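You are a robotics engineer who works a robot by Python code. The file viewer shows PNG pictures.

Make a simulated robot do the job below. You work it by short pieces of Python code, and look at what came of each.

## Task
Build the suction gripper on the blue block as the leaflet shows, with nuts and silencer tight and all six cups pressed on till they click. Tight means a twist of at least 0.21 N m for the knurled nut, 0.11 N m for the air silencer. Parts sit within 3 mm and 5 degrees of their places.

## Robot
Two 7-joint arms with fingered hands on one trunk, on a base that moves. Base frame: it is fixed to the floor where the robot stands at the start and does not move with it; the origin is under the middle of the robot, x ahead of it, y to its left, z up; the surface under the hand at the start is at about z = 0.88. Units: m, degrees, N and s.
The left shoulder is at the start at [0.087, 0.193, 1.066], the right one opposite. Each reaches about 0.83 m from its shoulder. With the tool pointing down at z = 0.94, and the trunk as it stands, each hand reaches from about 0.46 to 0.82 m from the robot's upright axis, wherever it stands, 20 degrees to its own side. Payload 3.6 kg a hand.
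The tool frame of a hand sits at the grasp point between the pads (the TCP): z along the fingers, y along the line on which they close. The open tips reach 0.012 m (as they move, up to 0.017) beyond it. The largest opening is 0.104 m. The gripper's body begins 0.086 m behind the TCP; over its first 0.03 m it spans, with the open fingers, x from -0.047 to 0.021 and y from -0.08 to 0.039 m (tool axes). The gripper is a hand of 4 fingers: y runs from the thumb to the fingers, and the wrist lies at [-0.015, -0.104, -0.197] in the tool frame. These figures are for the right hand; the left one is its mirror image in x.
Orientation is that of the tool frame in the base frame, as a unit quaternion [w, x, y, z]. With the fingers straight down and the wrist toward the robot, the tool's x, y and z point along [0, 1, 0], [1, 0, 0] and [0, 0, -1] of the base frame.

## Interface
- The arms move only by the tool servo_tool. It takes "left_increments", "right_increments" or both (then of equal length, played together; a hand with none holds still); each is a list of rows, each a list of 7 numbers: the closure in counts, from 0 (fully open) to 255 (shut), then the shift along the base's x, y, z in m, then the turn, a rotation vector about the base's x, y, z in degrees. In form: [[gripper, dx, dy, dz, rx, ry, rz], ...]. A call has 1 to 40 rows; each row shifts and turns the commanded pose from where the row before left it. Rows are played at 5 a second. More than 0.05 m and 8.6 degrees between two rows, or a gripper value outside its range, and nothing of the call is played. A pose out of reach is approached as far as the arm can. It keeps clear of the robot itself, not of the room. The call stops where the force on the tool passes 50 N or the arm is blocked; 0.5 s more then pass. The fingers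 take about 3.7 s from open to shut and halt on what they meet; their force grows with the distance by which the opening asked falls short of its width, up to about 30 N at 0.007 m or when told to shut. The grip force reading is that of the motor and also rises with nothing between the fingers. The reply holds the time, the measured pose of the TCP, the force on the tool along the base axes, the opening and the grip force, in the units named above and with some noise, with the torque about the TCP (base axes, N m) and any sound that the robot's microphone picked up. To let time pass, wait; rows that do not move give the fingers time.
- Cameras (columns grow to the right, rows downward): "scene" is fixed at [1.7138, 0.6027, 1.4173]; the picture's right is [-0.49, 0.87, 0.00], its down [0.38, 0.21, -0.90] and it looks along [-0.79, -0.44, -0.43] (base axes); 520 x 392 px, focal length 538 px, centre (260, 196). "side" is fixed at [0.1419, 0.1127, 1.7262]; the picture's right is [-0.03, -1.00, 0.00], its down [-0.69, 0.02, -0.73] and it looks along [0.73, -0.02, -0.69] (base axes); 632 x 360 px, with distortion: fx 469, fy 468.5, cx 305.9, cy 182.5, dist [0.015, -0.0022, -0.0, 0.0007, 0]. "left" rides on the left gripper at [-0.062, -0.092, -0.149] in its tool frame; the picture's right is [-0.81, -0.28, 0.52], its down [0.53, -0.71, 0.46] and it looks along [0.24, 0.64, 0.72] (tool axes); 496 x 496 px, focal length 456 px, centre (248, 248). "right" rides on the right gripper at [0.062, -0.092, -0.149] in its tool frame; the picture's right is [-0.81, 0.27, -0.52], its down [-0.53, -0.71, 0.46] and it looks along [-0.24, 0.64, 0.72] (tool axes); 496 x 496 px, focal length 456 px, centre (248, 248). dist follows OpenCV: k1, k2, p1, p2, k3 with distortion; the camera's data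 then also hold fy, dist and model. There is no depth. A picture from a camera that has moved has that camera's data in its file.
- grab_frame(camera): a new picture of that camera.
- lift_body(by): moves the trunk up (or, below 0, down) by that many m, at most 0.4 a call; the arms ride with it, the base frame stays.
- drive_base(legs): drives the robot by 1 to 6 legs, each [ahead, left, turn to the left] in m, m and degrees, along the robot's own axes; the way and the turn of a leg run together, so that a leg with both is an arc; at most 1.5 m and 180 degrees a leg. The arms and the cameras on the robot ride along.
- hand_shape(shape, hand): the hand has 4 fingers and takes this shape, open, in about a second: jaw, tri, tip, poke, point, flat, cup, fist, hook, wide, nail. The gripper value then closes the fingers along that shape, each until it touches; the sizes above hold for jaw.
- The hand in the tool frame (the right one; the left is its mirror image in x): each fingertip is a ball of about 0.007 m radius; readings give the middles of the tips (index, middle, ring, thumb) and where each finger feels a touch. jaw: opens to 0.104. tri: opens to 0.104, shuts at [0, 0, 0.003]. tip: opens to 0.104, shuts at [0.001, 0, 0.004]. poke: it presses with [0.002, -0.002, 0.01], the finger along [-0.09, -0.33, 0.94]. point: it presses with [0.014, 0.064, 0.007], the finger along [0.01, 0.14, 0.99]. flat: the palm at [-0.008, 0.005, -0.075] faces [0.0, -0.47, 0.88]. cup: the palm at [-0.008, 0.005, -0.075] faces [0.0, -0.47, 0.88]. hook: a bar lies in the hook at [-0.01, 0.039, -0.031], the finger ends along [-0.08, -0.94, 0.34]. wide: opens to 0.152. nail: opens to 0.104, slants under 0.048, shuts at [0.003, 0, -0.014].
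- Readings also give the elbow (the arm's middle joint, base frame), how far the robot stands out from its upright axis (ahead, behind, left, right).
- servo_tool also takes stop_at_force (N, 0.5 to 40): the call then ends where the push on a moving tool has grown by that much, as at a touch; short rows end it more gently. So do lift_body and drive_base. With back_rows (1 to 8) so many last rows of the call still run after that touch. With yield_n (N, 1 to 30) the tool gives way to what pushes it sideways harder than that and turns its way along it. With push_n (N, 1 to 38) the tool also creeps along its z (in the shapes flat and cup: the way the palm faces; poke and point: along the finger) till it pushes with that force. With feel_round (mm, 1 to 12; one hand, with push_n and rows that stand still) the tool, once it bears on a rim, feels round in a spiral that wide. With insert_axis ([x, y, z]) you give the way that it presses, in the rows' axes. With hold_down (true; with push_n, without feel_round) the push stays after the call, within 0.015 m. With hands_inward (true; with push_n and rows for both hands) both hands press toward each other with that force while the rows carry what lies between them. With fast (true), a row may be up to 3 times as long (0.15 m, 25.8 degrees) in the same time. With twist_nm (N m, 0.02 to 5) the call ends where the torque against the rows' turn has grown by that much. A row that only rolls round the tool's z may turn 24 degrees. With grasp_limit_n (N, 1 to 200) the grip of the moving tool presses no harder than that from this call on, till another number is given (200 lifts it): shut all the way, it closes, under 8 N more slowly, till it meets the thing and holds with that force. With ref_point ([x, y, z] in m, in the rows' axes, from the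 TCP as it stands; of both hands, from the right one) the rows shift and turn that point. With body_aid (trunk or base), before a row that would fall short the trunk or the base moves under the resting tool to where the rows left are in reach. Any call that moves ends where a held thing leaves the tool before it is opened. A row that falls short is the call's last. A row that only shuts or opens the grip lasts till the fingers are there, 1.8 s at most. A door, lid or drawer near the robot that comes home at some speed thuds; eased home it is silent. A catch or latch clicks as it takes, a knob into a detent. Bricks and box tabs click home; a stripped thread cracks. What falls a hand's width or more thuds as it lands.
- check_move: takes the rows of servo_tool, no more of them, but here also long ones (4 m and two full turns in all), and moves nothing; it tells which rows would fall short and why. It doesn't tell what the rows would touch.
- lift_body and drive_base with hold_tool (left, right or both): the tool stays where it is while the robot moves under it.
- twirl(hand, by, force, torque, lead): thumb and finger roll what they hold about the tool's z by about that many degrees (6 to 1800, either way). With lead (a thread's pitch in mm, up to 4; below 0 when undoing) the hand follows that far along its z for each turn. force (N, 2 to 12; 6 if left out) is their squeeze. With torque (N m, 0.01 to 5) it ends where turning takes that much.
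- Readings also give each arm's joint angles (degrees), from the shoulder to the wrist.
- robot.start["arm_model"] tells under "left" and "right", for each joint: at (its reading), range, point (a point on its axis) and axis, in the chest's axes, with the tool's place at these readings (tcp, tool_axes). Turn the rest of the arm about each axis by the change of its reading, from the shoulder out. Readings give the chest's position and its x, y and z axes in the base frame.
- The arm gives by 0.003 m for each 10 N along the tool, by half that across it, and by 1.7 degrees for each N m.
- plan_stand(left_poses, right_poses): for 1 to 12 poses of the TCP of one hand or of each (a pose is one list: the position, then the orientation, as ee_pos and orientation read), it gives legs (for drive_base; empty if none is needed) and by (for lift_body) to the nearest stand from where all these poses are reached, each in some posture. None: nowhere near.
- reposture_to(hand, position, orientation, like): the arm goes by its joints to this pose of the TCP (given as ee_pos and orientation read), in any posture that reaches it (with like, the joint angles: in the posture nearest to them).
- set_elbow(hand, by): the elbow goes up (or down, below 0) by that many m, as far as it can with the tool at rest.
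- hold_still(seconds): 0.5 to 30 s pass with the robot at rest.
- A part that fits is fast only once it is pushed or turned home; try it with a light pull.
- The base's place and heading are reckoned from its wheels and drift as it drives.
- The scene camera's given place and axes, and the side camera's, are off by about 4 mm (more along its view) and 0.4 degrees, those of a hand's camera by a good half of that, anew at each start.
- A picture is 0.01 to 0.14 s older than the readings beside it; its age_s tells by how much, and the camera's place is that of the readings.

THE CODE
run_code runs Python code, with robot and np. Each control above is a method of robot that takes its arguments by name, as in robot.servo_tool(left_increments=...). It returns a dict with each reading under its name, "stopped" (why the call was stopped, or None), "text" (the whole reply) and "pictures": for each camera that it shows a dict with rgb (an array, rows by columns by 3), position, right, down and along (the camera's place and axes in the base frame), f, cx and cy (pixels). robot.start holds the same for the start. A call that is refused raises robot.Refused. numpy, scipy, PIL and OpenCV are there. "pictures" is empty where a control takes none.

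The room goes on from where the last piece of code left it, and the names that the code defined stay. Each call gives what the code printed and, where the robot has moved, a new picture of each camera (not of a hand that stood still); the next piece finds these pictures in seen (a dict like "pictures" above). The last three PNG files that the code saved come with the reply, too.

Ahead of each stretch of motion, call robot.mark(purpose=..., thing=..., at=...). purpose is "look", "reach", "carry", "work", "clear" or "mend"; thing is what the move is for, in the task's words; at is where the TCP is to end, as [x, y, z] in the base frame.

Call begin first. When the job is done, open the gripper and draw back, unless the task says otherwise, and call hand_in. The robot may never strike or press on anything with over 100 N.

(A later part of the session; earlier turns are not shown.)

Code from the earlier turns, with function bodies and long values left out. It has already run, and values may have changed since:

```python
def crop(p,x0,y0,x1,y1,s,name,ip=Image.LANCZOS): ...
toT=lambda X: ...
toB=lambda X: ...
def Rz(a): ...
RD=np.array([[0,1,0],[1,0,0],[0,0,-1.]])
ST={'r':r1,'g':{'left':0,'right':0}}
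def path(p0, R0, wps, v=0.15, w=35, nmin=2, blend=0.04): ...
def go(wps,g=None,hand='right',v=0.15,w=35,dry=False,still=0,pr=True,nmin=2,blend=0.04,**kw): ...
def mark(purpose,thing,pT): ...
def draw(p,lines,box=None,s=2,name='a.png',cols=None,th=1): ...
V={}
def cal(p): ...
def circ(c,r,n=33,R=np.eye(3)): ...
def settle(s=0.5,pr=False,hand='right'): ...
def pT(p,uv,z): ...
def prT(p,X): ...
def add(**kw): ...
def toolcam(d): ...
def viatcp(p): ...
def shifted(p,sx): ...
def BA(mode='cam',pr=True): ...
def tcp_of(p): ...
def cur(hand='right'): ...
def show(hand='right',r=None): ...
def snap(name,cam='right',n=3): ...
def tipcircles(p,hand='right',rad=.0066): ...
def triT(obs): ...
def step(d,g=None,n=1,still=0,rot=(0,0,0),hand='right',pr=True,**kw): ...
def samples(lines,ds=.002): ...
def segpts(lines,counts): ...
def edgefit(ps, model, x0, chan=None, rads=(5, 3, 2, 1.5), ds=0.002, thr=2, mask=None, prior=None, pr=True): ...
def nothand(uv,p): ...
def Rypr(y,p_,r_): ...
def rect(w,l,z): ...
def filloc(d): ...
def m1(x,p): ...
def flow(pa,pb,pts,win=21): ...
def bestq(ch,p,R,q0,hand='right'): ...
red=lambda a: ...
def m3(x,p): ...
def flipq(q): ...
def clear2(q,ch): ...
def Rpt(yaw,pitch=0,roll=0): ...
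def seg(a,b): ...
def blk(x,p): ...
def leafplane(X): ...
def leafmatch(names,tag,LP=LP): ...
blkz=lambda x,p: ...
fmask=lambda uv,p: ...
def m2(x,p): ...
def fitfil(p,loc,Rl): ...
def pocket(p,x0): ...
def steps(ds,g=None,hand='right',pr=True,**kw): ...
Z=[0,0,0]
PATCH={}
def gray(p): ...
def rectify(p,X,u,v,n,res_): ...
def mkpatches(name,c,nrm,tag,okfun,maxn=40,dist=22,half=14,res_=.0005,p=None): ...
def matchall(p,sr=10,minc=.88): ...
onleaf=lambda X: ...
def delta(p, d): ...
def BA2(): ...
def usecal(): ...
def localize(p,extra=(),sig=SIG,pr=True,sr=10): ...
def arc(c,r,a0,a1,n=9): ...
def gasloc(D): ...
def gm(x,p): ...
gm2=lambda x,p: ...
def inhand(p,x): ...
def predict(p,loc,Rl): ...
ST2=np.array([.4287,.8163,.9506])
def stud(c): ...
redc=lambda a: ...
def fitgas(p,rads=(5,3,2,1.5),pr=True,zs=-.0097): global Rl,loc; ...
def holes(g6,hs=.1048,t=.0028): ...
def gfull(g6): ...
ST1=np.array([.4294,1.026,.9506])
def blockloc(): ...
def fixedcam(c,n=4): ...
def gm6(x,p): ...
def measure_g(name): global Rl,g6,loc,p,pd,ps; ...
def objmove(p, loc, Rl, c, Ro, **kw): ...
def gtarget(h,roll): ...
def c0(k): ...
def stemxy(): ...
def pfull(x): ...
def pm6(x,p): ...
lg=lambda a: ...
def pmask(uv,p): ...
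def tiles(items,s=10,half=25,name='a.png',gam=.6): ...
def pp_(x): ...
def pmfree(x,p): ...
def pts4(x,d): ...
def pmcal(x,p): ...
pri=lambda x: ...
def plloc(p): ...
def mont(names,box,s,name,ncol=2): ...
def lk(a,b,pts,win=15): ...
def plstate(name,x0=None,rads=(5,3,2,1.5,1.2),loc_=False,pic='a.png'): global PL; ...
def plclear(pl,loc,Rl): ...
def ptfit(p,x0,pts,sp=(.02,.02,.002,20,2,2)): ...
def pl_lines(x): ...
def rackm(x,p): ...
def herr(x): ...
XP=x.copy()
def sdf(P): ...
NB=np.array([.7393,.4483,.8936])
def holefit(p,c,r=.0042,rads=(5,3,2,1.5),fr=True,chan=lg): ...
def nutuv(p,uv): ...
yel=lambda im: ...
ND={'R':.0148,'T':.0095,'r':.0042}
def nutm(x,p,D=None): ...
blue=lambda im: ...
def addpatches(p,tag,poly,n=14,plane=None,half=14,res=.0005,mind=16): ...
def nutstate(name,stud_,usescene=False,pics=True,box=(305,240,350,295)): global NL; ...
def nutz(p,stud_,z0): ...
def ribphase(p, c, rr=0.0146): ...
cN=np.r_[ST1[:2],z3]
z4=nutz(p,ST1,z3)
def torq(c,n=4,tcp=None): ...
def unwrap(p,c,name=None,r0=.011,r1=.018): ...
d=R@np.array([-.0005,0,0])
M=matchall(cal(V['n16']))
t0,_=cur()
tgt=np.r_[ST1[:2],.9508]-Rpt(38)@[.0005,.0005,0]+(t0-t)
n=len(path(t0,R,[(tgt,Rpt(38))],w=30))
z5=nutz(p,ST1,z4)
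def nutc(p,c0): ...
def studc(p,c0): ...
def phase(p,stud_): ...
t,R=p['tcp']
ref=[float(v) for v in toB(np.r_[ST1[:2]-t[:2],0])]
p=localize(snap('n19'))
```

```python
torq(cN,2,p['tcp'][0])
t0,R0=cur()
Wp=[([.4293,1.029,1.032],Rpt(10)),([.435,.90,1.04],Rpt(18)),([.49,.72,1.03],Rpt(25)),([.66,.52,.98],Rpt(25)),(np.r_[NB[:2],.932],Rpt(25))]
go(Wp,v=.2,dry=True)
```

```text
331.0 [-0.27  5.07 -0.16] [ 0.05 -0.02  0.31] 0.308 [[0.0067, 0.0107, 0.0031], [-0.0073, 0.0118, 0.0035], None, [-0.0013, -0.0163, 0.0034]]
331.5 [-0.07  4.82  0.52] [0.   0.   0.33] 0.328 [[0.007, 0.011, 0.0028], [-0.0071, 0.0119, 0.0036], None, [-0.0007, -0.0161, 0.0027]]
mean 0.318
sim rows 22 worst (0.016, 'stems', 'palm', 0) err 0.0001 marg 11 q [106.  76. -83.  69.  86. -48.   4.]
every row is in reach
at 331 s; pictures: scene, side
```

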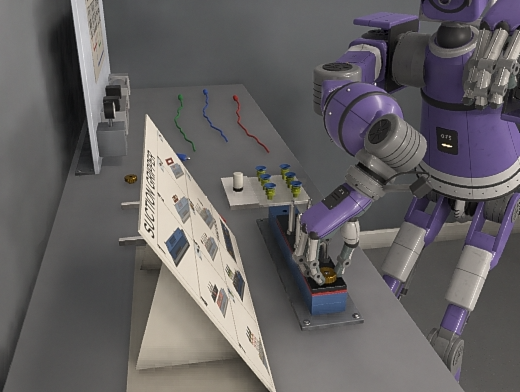

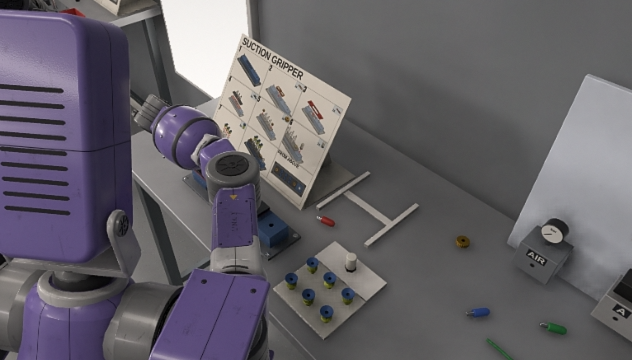

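```python
mark('clear','knurled nut',Wp[0][0])
steps([Z,Z,Z],g=[170,146,146],pr=False,grasp_limit_n=5)
go(Wp[:1],v=.12,pr=False)
mark('reach','knurled nut',np.r_[NB[:2],.893])
go(Wp[1:],v=.22,still=1)
p=snap('m1'); c1,r1=holefit(p,NB+[0,0,.001],rads=(8,5,3,2,1.5)); print(c1,r1)
draw(p,[circ(c1,.0146),circ(c1,r1)]+tipcircles(p),None,2,'a.png')
```

```text
t 339.7 right p [0.7415 0.4516 0.9349] ypr [25.43  0.38 -0.16] F [-0.57 -0.96 -0.3 ] M [-0.    0.01  0.  ] w 0.0427 gf 0.0 stop None
   q [107.1, 74.7, -83.0, 67.7, 86.6, -49.2, 3.4] tips [0.0085, 0.029, 0.0037] [-0.0001, -0.0295, 0.0029]
   >> right joints allow a turn about the tool's z of: [110.0, -40.0]
   CAMTCP [0.7427 0.4485 0.9331] [25.38  0.44 -0.12]
[0.7392 0.446  0.8946] 0.004150000444564207
at 340 s; pictures: scene, right, side, a.png
```

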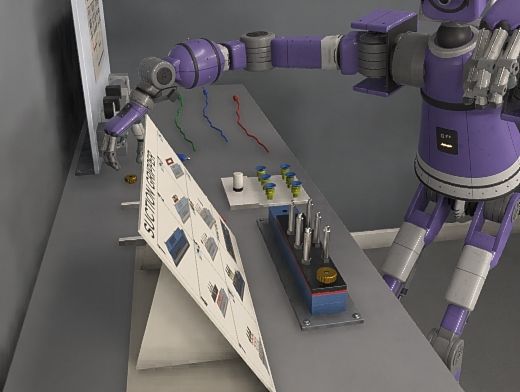

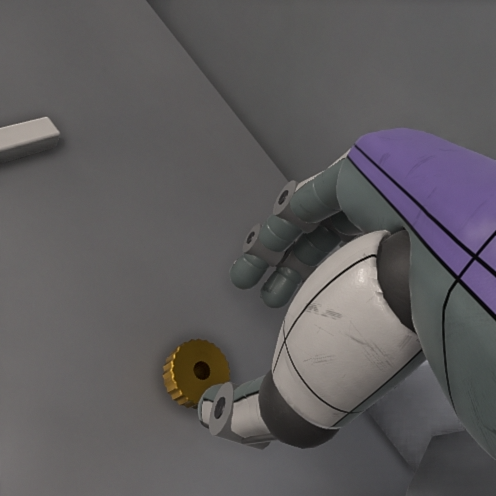

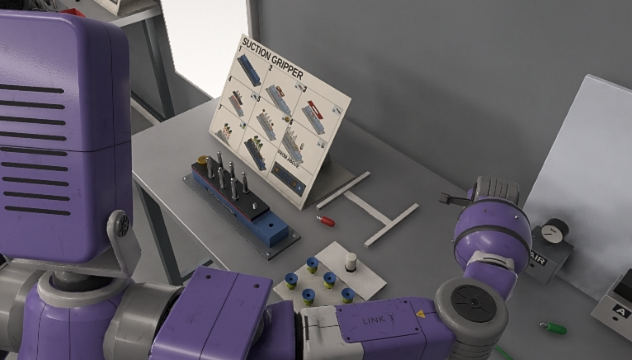

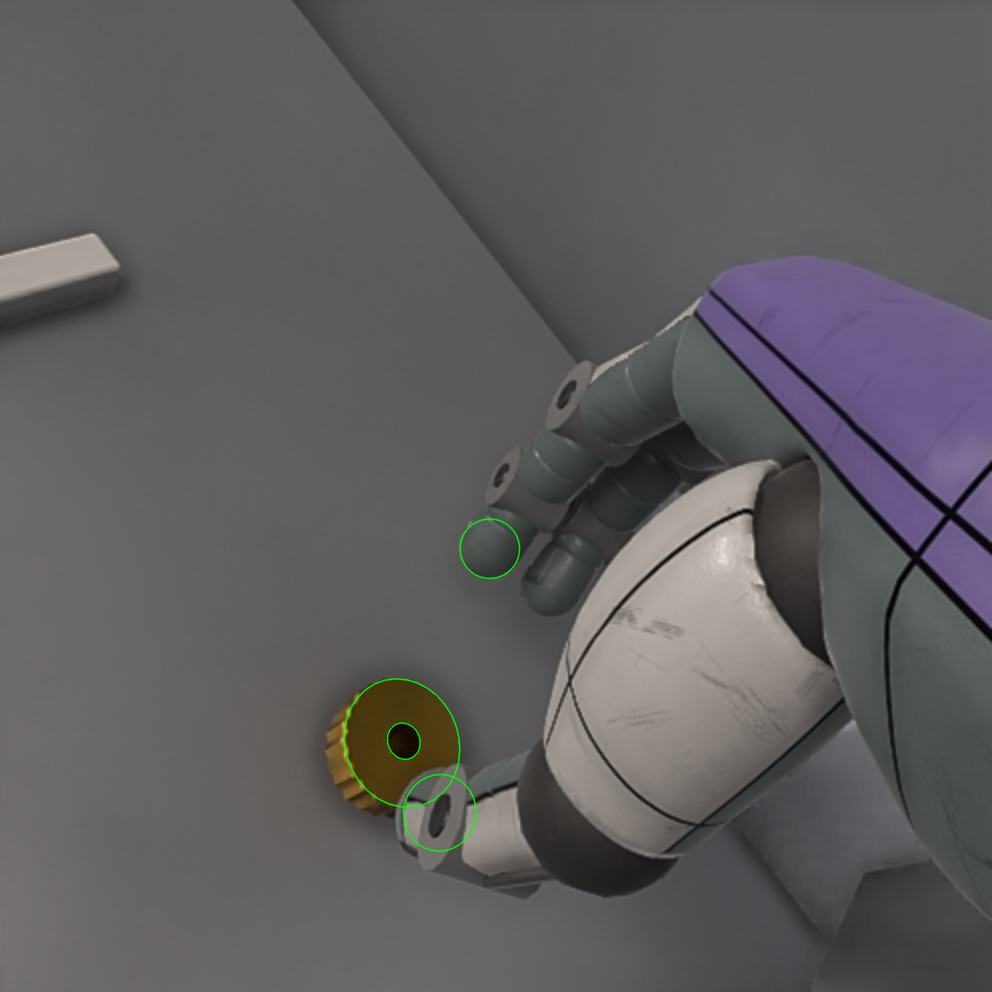

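```python
Rg=Rpt(25,-.2); cc_=c1-Rg@[.0008,.0005,0]
go([(np.r_[cc_[:2],.915],Rg),(np.r_[cc_[:2],.903],Rg)],v=.06,pr=False)
p=snap('m2'); c2,r2=holefit(p,c1,rads=(8,5,3,2,1.5)); print(c2,r2)
t,R=cur(); d=np.r_[c2[:2],.8932]-R@[.0008,.0005,0]-t; print(d); assert np.linalg.norm(d[:2])<.004 and abs(r2-.0042)<.0003
steps([[d[0]*.6,d[1]*.6,d[2]*.35],[d[0]*.2,d[1]*.2,d[2]*.35],[0,0,d[2]*.2],[0,0,d[2]*.1],Z],g=[150,158,164,164,164],stop_at_force=4,pr=False)
p=snap('m3'); c3,r3=holefit(p,c2); t,R=p['tcp']; l=R.T@(c3-t); print('inhand',l)
if np.linalg.norm(l[:2]-[.0008,.0005])<.002:
    steps([Z]*5,g=255,grasp_limit_n=5); print(ST['r']['right_fingertips'])
p=snap('m4'); c4,r4=holefit(p,c3); t,R=p['tcp']; print('inhand',R.T@(c4-t),r4,prT(p,c4[None]))
draw(p,[circ(c4,.0146),circ(c4,r4)]+tipcircles(p),(150,240,330,440),5,'a.png')
```

```text
[0.7388 0.4465 0.8946] 0.0041559980005086315
[ 0.002   0.0007 -0.0115]
inhand [ 0.0001 -0.     -0.0029]
t 344.5 right p [0.7388 0.4496 0.892 ] ypr [24.76 -0.38 -0.25] F [ 0.06 -0.01  0.29] M [-0.01  0.01  0.01] w 0.0238 gf 5.1 stop None
   q [101.5, 74.8, -84.0, 68.2, 86.4, -42.0, 5.2] tips [0.0087, 0.0163, 0.0034] [0.0003, -0.0209, 0.0029]
   >> right_touch: [[0.0062, 0.0127, 0.0037], [-0.0059, 0.0125, 0.0046], -, [0.0003, -0.015, 0.0031]]
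   >> right joints allow a turn about the tool's z of: [110.0, -40.0]
   CAMTCP [0.7384 0.4467 0.8916] [24.72 -0.42 -0.13]
[[0.0087, 0.0163, 0.0034], [-0.0086, 0.0174, 0.0034], [-0.025, -0.0058, -0.0631], [0.0003, -0.0209, 0.0029]]
inhand [-0.    -0.001 -0.003] 0.004147598423034825 [[249.6645 335.515 ]]
at 345 s; pictures: scene, right, side, a.png
```

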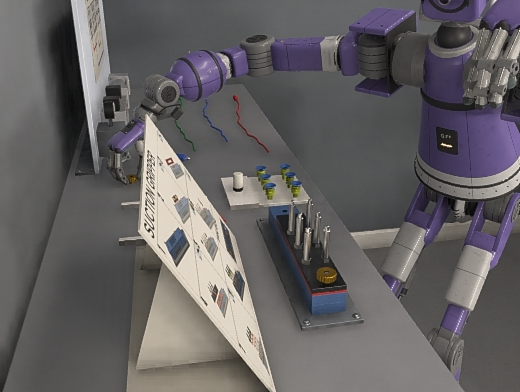

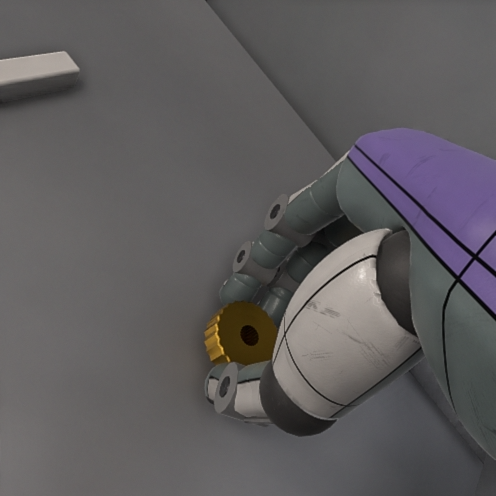

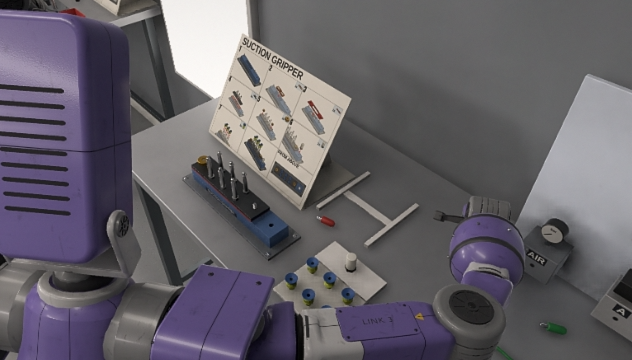

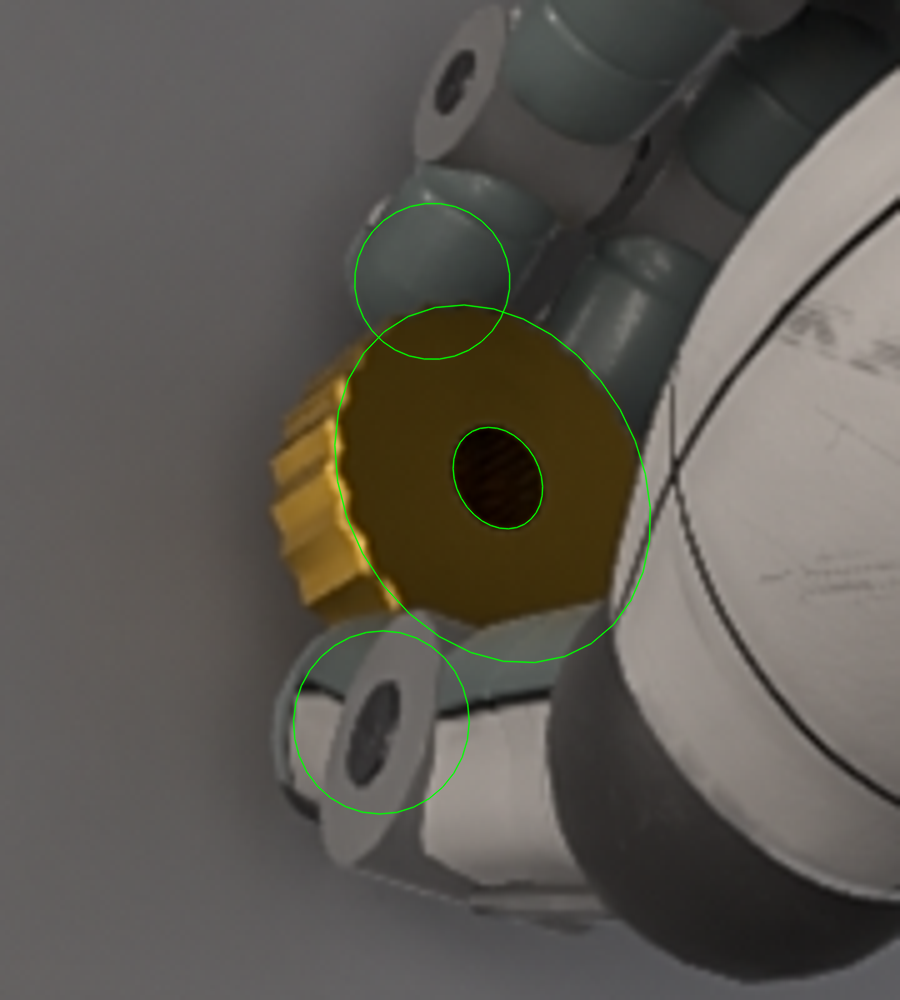

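```python
mark('carry','knurled nut',np.r_[ST2[:2],.956])
t0,R0=cur()
Wp=[(t0+[0,0,.025],Rpt(25)),([.62,.58,.975],Rpt(28)),([.47,.74,1.0],Rpt(30)),(np.r_[ST2[:2]+[0,-.002],.995],Rpt(30))]
go(Wp,v=.2,dry=True)
go(Wp,v=.18,still=1)
NL=np.array([0,-.0006,-.0025]); p,xn=nutstate('m5',ST2,box=(265,170,325,240)); draw(p,nutm(xn,p)+stud(ST2)+pl_lines(XP),None,2,'c.png')
```

```text
sim rows 15 worst (0.053, 'panel', 'palm', 0) err 0.0002 marg 21 q [115.  37. -83. 118.  54. -92.  83.]
every row is in reach
t 348.5 right p [0.4271 0.8162 0.9943] ypr [30.03 -0.29  0.21] F [-0.28 -0.02 -1.  ] M [ 0.   -0.01 -0.02] w 0.0238 gf 4.8 stop None
   q [117.0, 37.4, -85.2, 117.9, 54.3, -90.5, 84.2] tips [0.0087, 0.0163, 0.0034] [0.0003, -0.0209, 0.0029]
   >> right_touch: [[0.0059, 0.0113, 0.0035], [-0.0055, 0.0136, 0.0041], -, [0.0002, -0.0153, 0.003]]
   >> right joints allow a turn about the tool's z of: [110.0, -220.0]
   CAMTCP [0.4279 0.8153 0.9939] [29.97 -0.24  0.2 ]
loc n 23 d [ 0.1  0.3 -0.2  1.4  0.  -0.2] rms 0.08 sd [0.19 0.12 0.17]
fit [0.4269 0.815  0.9971 2.3035 2.2236] n 157 med 0.28
inhand [ 0.13 -1.29 -3.39] top-stud [-1.84 -1.28 46.51] tilt [2.3 2.2] tcp-stud [-0.65 -0.72 43.12]
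at 348 s; pictures: scene, right, side, a.png, b.png, c.png
```

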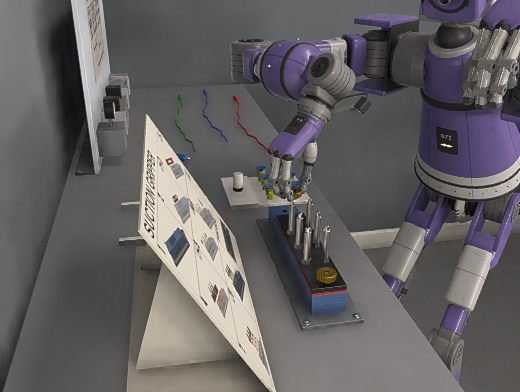

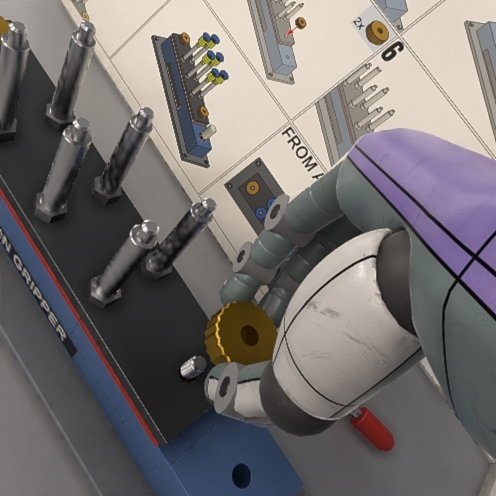

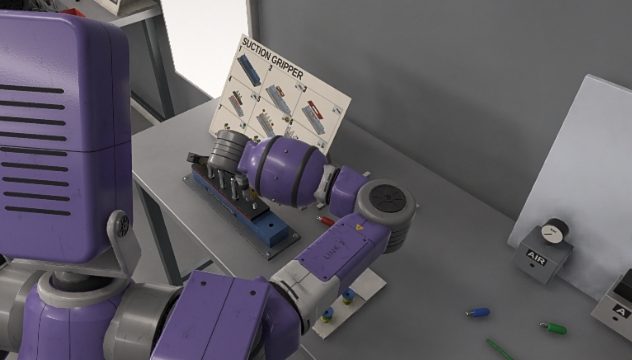

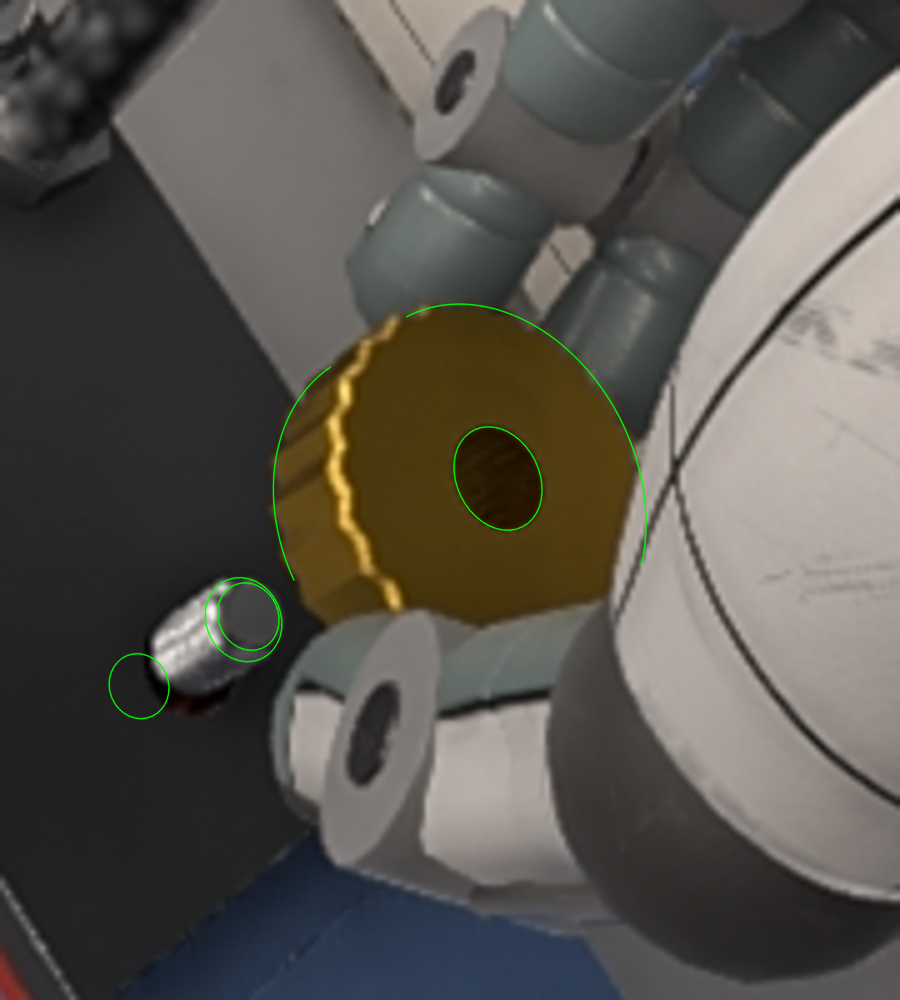

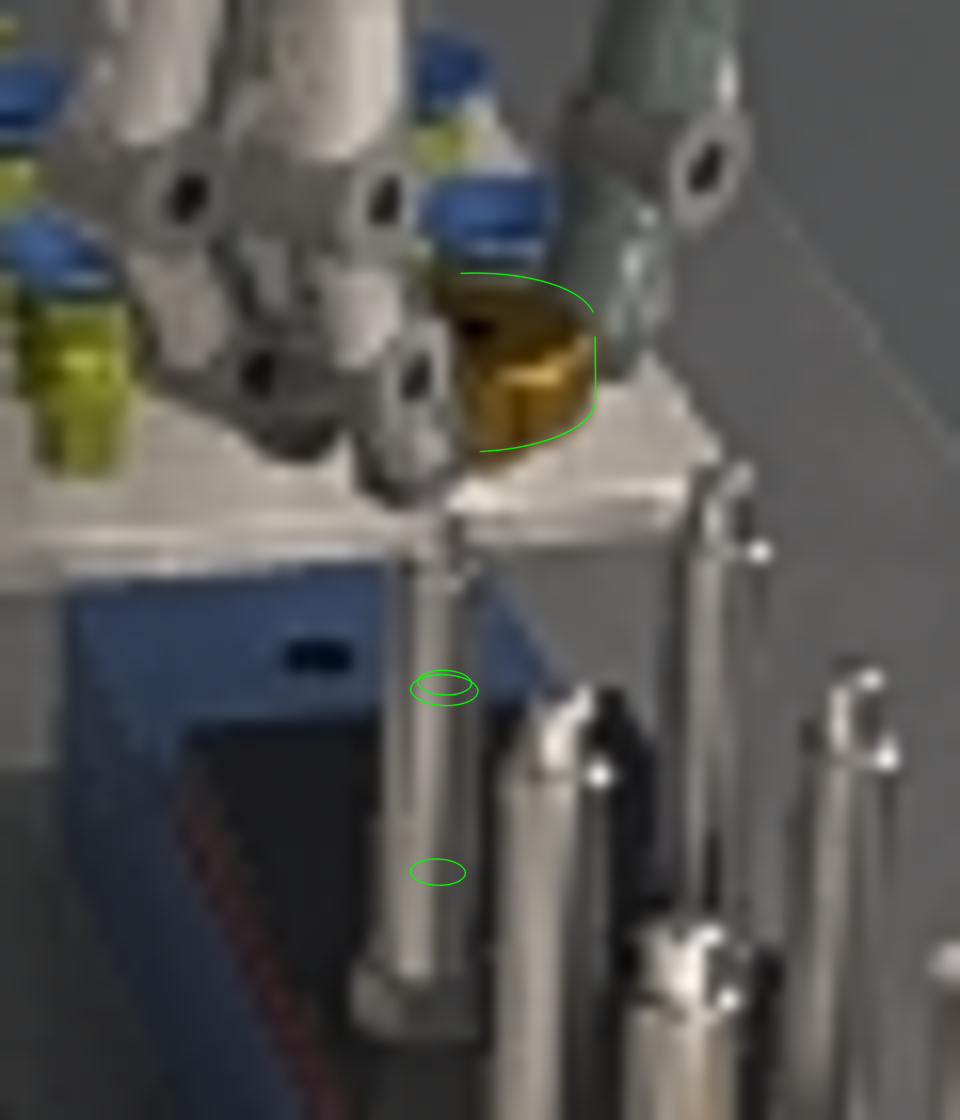

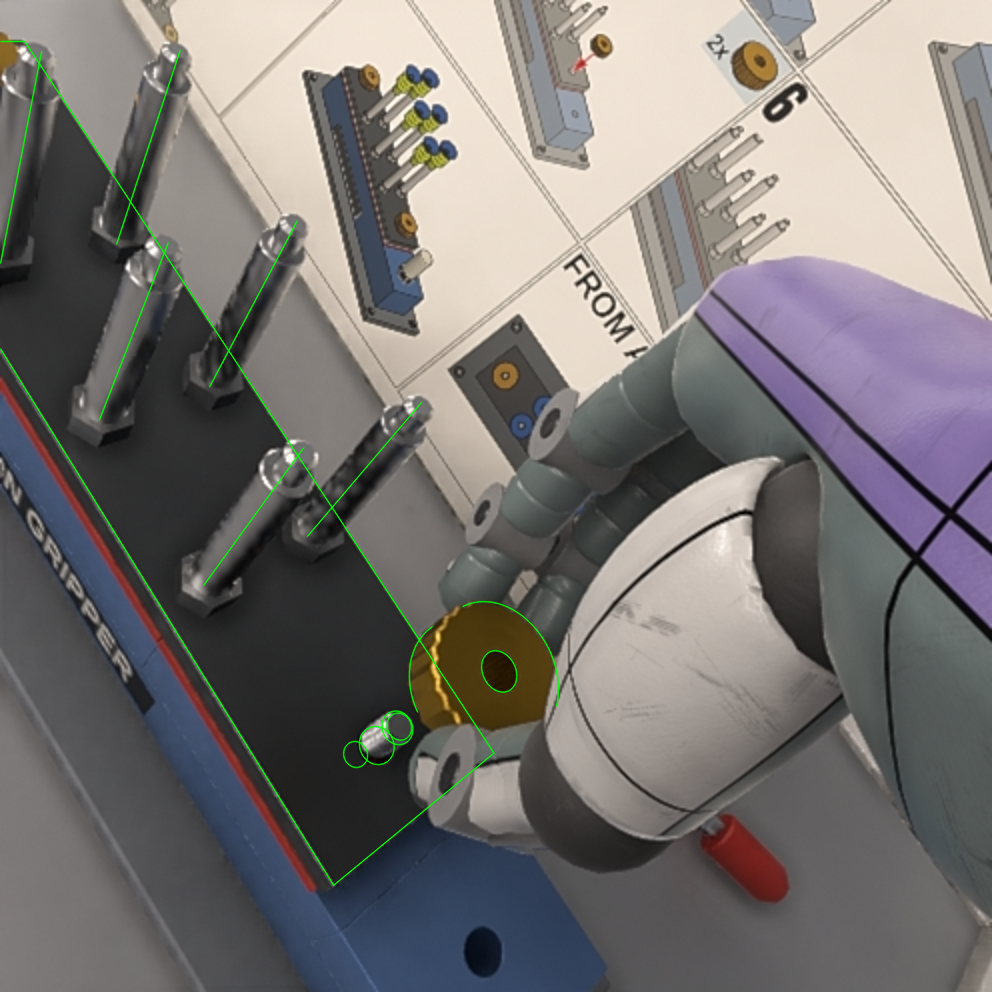

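```python
def rayz(p,uv,ztool):
    t,R=p['tcp']; o=R.T@(toT(p['position'])-t); d=R.T@(pT(p,uv,0.)-t)-o; return o+d*(ztool-o[2])/d[2]
NL=rayz(p,prT(p,xn[None,:3])[0],-.0023); print(NL)
objmove(p,NL,RD.T@Rz(-30),np.r_[ST2[:2],.9506+.003+.0148],np.eye(3),v=.06,still=2,pr=False)
p=localize(snap('m6')); t,R=p['tcp']; c,r_=holefit(p,t+R@NL); NL=rayz(p,prT(p,c[None])[0],-.0023); e=t+R@NL-ST2; print(NL,e*1000)
assert np.linalg.norm(e[:2])<.0025
steps([[-.7*e[0],-.7*e[1],-.0008],[0,0,-.0007],Z,Z],stop_at_force=2,pr=False)
p=localize(snap('m7')); t,R=p['tcp']; e=t+R@NL-ST2; print(e*1000)
if np.linalg.norm(e[:2])<.001:
    steps([[-.4*e[0],-.4*e[1],-.001]]+[[0,0,-.001]]*13+[Z,Z],stop_at_force=2.5)
p,xn=nutstate('m8',ST2,box=(265,170,325,240)); nutz(p,ST2,p['tcp'][0][2]+.002)
```

```text
[-0.0003 -0.0006 -0.0023]
move mm [  1.    1.3 -27.6] deg [-0.37  0.11  0.04]
loc n 19 d [ 1.5  0.8  0.2  1.7 -0.1 -0.6] rms 0.06 sd [0.18 0.14 0.18]
[-0.0004 -0.0006 -0.0023] [ 0.5609 -0.051  19.6723]
loc n 19 d [-0.6  0.5 -0.7  1.5  0.1 -0.7] rms 0.1 sd [0.18 0.14 0.18]
[ 0.7833 -0.3041 18.2892]
t 354.4 right p [0.4284 0.818  0.9553] ypr [30.2   0.23 -0.12] F [-0.28 -0.02  0.3 ] M [-0.03  0.01 -0.01] w 0.0215 gf 5.2 stop stopped in row 15 (right hand): the force on the tool changed by as much as was asked; the commanded pose now lies on the row's line, as far along as the tool got
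   q [112.6, 37.1, -87.4, 117.1, 49.3, -88.1, 85.1] tips [0.0087, 0.0163, 0.0034] [0.0009, -0.0213, 0.0034]
   >> right_touch: [[0.0063, 0.012, 0.0042], [-0.0054, 0.0128, 0.0038], -, [0.0002, -0.0151, 0.0026]]
   >> right joints allow a turn about the tool's z of: [130.0, -220.0]
   >> stopped in row 15 (right hand): the force on the tool changed by as much as was asked; the commanded pose now lies on the row's line, as far along as the tool got
   CAMTCP [0.4288 0.8159 0.9548] [30.04  0.23 -0.14]
loc n 19 d [ 0.7  0.7  0.1  2.3 -0.3 -0.5] rms 0.07 sd [0.17 0.14 0.17]
fit [0.4285 0.8162 0.9579 0.1246 3.5653] n 155 med 0.33
inhand [ 0.19 -1.17 -3.06] top-stud [-0.25 -0.09  7.31] tilt [0.1 3.6] tcp-stud [0.85 0.33 4.26]
nut top z 0.95762 side mm 0.12
at 354 s; pictures: scene, right, side, a.png, b.png
```

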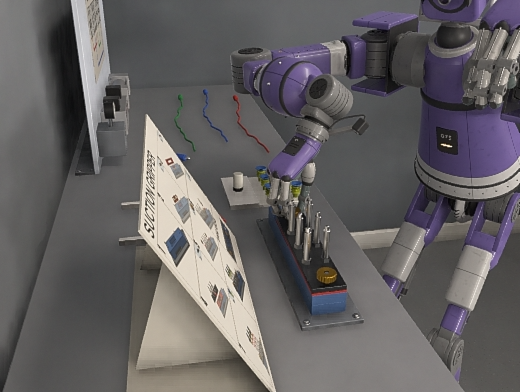

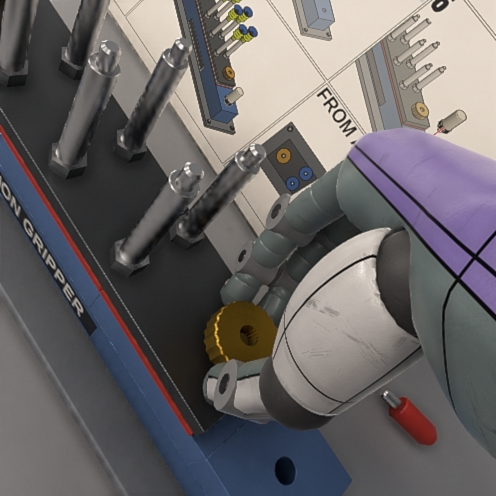

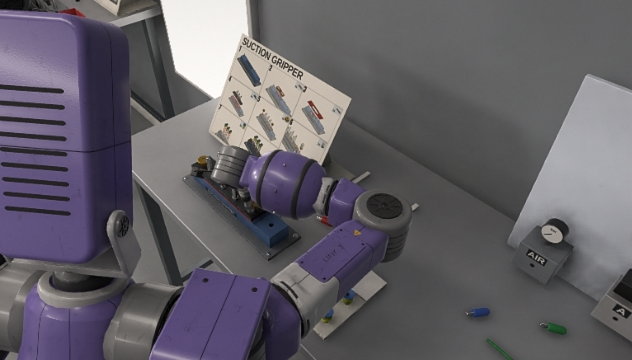

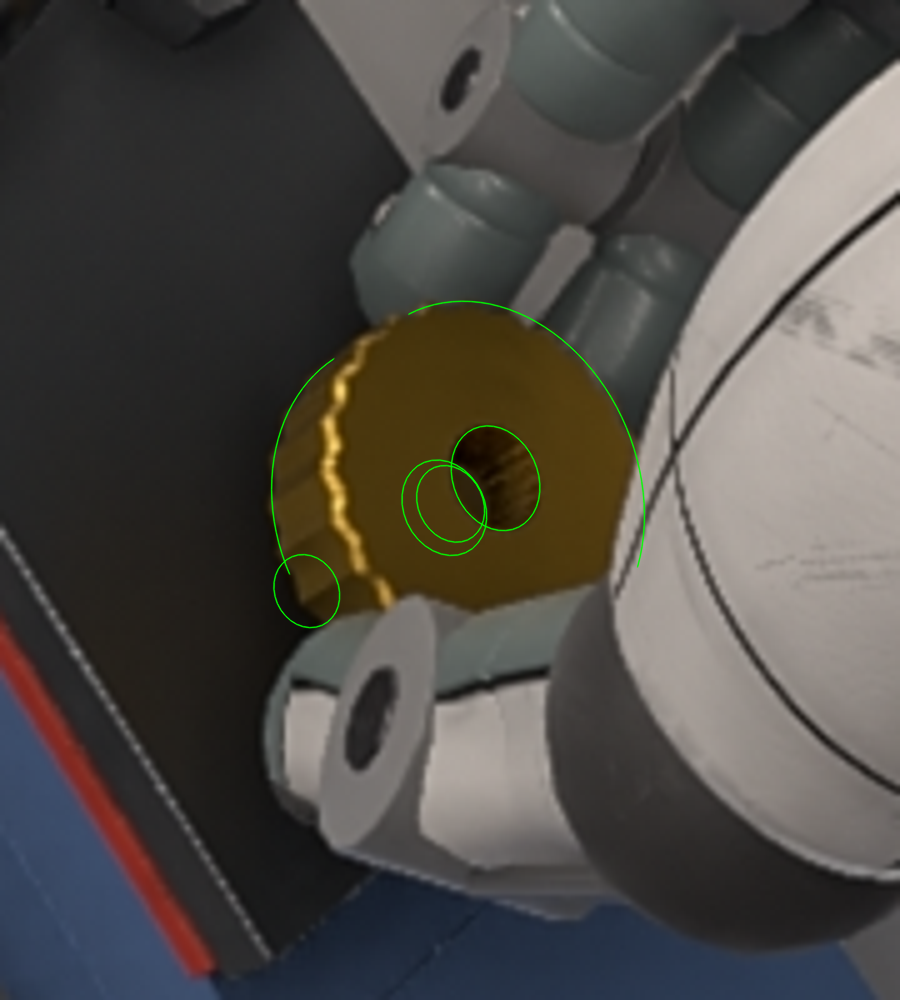

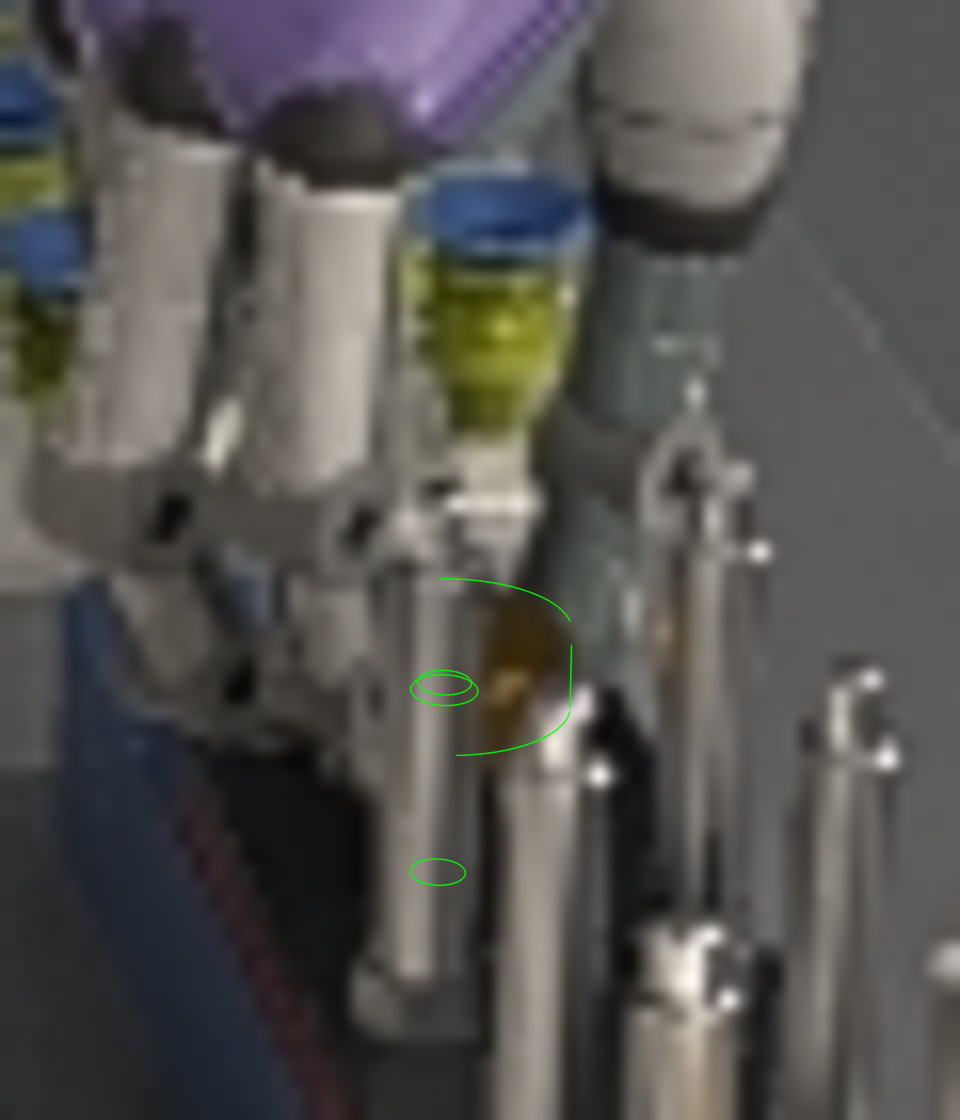

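```python
mark('work','knurled nut',np.r_[ST2[:2],.951])
ST['r']=robot.hand_shape(shape='tip',hand='right'); ST['g']['right']=0
ST['r']=robot.twirl(hand='right',by=1300,force=6,lead=1.3,torque=0.07); show()
p=localize(snap('m9')); t,R=p['tcp']; z3=nutz(p,ST2,.9525); crop(p,150,240,330,440,5,'a.png'); print(t-ST2,phase(p,ST2))
```

```text
t 375.9 right p [0.4419 0.8076 0.9215] ypr [-0.74 -7.56 -0.7 ] F [-0.06 -0.81 -0.85] M [-0.28 -0.81 -0.18] w 0.0695 gf 0.1 stop the twist at the wrist rose to the torque asked for
   q [107.4, 26.9, -90.9, 111.5, 39.7, -110.1, 113.8] tips [-0.0001, 0.0397, 0.0039] [-0.0002, -0.0474, 0.002]
   >> right_touch: [-, [-0.0053, -0.0097, -0.0271], -, [0.0001, -0.0417, 0.0029]]
   >> fingers rolled: 2.0
   >> strokes: 2
   >> stopped: the twist at the wrist rose to the torque asked for
   CAMTCP [0.4416 0.8056 0.9197] [-0.68 -7.52 -0.78]
loc n 7 d [ 0.4  0.9  0.8  1.7 -0.2 -0.7] rms 0.08 sd [0.16 0.13 0.15]
nut top z 0.95004 side mm -0.11
code140:4: RuntimeWarning: invalid value encountered in divide
  im=p['rgb']; g=(im[...,2]-.6*im[...,0]); uv=prT(p,c0[None])[0]; yy,xx=np.mgrid[:496,:496]+.5; m=(np.hypot(xx-uv[0],yy-uv[1])<13); w=np.clip(g,0,None)*m; w=np.clip(w/np.percentile(w[m],90),0,1); w[w<.25]=0
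Traceback (most recent call last):
  File "code146", line 4, in <module>
    p=localize(snap('m9')); t,R=p['tcp']; z3=nutz(p,ST2,.9525); crop(p,150,240,330,440,5,'a.png'); print(t-ST2,phase(p,ST2))
                                                                                                               ~~~~~^^^^^^^
  File "code140", line 7, in phase
    c=studc(p,stud_); return ((c-stud_)*1000).round(2),ribphase(p,c+[0,0,.0008])[1]
                                                       ~~~~~~~~^^^^^^^^^^^^^^^^^
  File "code135", line 3, in ribphase
    v=toT(p['position'])-c; a=np.degrees(np.arctan2(v[1],v[0])); an=np.arange(a-75,a+45,.5); im=p['rgb'].mean(2)
                                                                    ~~~~~~~~~^^^^^^^^^^^^^^
ValueError: arange: cannot compute length
at 376 s; pictures: scene, right, side, a.png
```

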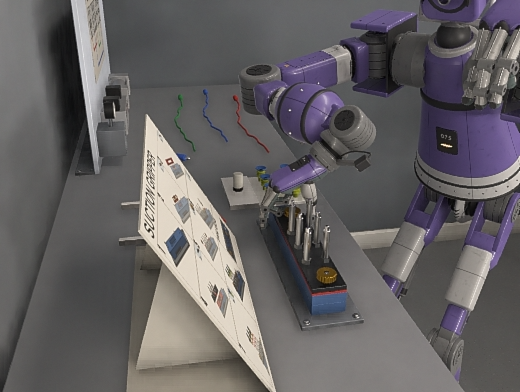

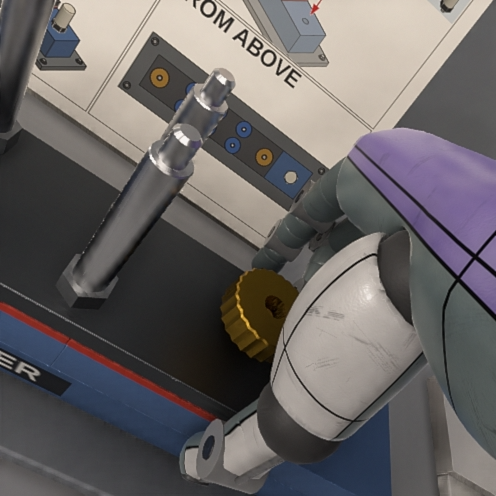

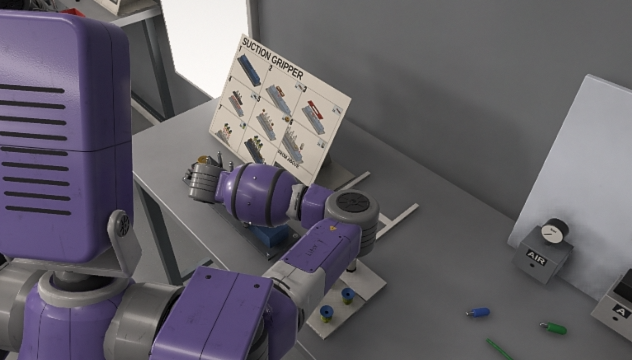

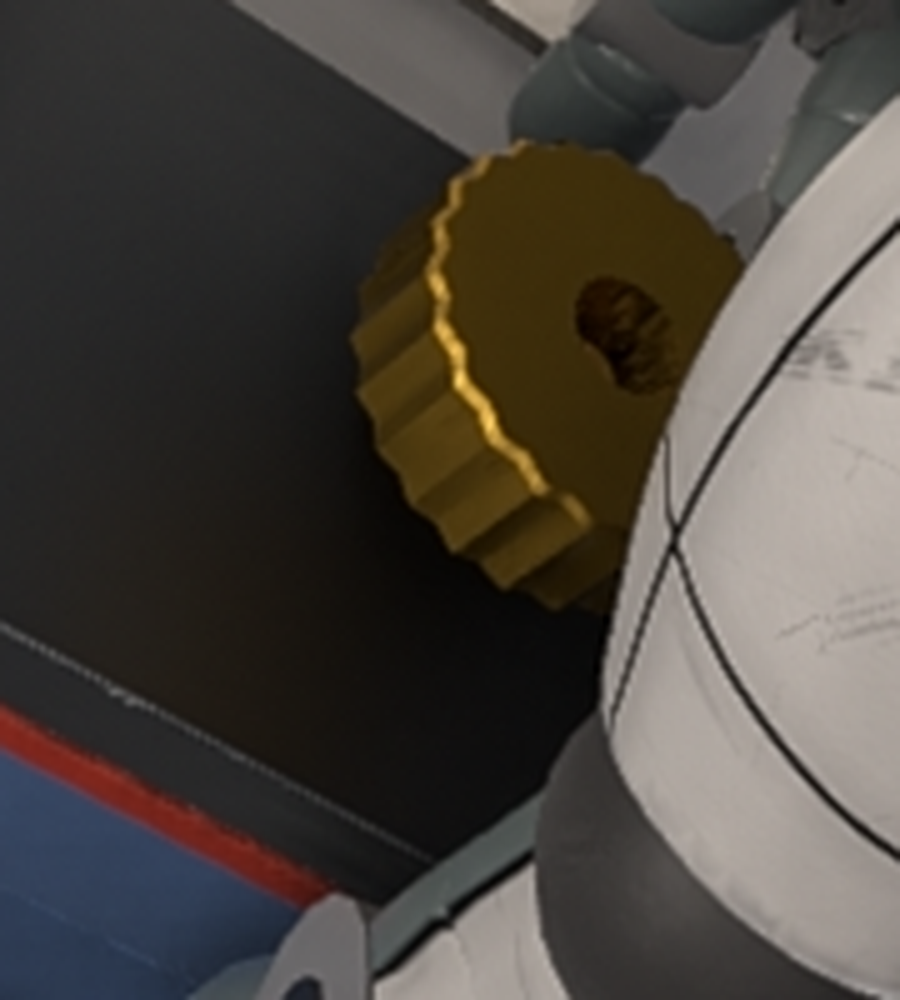

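```python
print(ST['r']['text'])
settle(.5,True); print(ST['r']['right_fingertips'])
s=fixedcam('scene'); d=fixedcam('side'); crop(s,220,50,420,330,4,'a.png'); crop(d,160,110,420,340,4,'b.png')
p=localize(snap('m10')); draw(p,[circ(np.r_[ST2[:2],.9576],.0146),circ(np.r_[ST2[:2],.9576],.0042)]+pl_lines(XP)+tipcircles(p),None,2,'c.png')
```

```text
t: 375.9
left_ee_pos: [0.9816, 0.53, 1.2473]
left_orientation: [0.0, 0.787, 0.617, 0.001]
left_force: [-0.9, -0.3, 0.2]
left_mean force: [-0.18, 0.06, -0.05]
left_wrist_torque: [0.04, 0.01, 0.0]
left_width: 0.1039
left_grasp_force: 0.1
left_shape: jaw
left_fingertips: [[-0.007, 0.058, 0.0024], [0.0112, 0.059, 0.0046], [0.028, 0.0598, 0.0], [0.0, -0.0596, 0.002]]
left_joint angles: [123.0, 45.2, -41.1, 94.8, 68.1, -115.1, 35.1]
left_elbow: [0.7998, 0.7237, 1.2127]
right_ee_pos: [0.8994, 0.1963, 0.9215]
right_orientation: [0.064, 0.937, 0.343, 0.017]
right_force: [2.8, -2.9, -4.3]
right_mean force: [-0.65, -0.48, -0.85]
right_wrist_torque: [-0.79, -0.32, -0.18]
right_width: 0.0695
right_grasp_force: 0.1
right_shape: tip
right_fingertips: [[-0.0001, 0.0397, 0.0039], [-0.009, -0.0033, -0.0293], [-0.0249, -0.0066, -0.0561], [-0.0002, -0.0474, 0.002]]
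right_touch: [-, [-0.0053, -0.0097, -0.0271], -, [0.0001, -0.0417, 0.0029]]
right_joint angles: [107.4, 26.9, -90.9, 111.5, 39.7, -110.1, 113.8]
right_elbow: [0.685, 0.0239, 1.1212]
trunk travel left (down, up): [-0.405, 0.132]
robot x, y, heading: [0.4117, 0.4051, -13.9]
stands out: [0.6, 0.26, 0.479, 0.364]
chest position: [0.4642, 0.3952, 1.1804]
chest axes: [[0.8578, -0.212, -0.4681], [0.24, 0.9708, 0.0002], [0.4544, -0.1125, 0.8836]]
fingers rolled: 2.0
strokes: 2
stopped: the twist at the wrist rose to the torque asked for
t 376.4 right p [0.4429 0.8069 0.9213] ypr [-0.74 -7.42 -0.76] F [ 5.4   0.26 -4.22] M [-0.36 -0.69 -0.22] w 0.0705 gf 0.1 stop None
   q [107.5, 26.9, -90.9, 111.3, 39.7, -110.0, 113.6] tips [-0.0001, 0.0397, 0.0039] [0.0, -0.049, 0.0014]
   >> right_touch: [-, [-0.0058, -0.0109, -0.0272], -, [0.0009, -0.0428, 0.0032]]
   CAMTCP [0.4421 0.8054 0.922 ] [-0.74 -7.46 -0.86]
[[-0.0001, 0.0397, 0.0039], [-0.0086, -0.0051, -0.0287], [-0.0249, -0.0066, -0.0561], [0.0, -0.049, 0.0014]]
loc n 7 d [ 1.2  1.5 -1.2  1.1 -0.  -0.6] rms 0.1 sd [0.16 0.12 0.15]
at 376 s; pictures: scene, side, a.png, b.png, c.png
```

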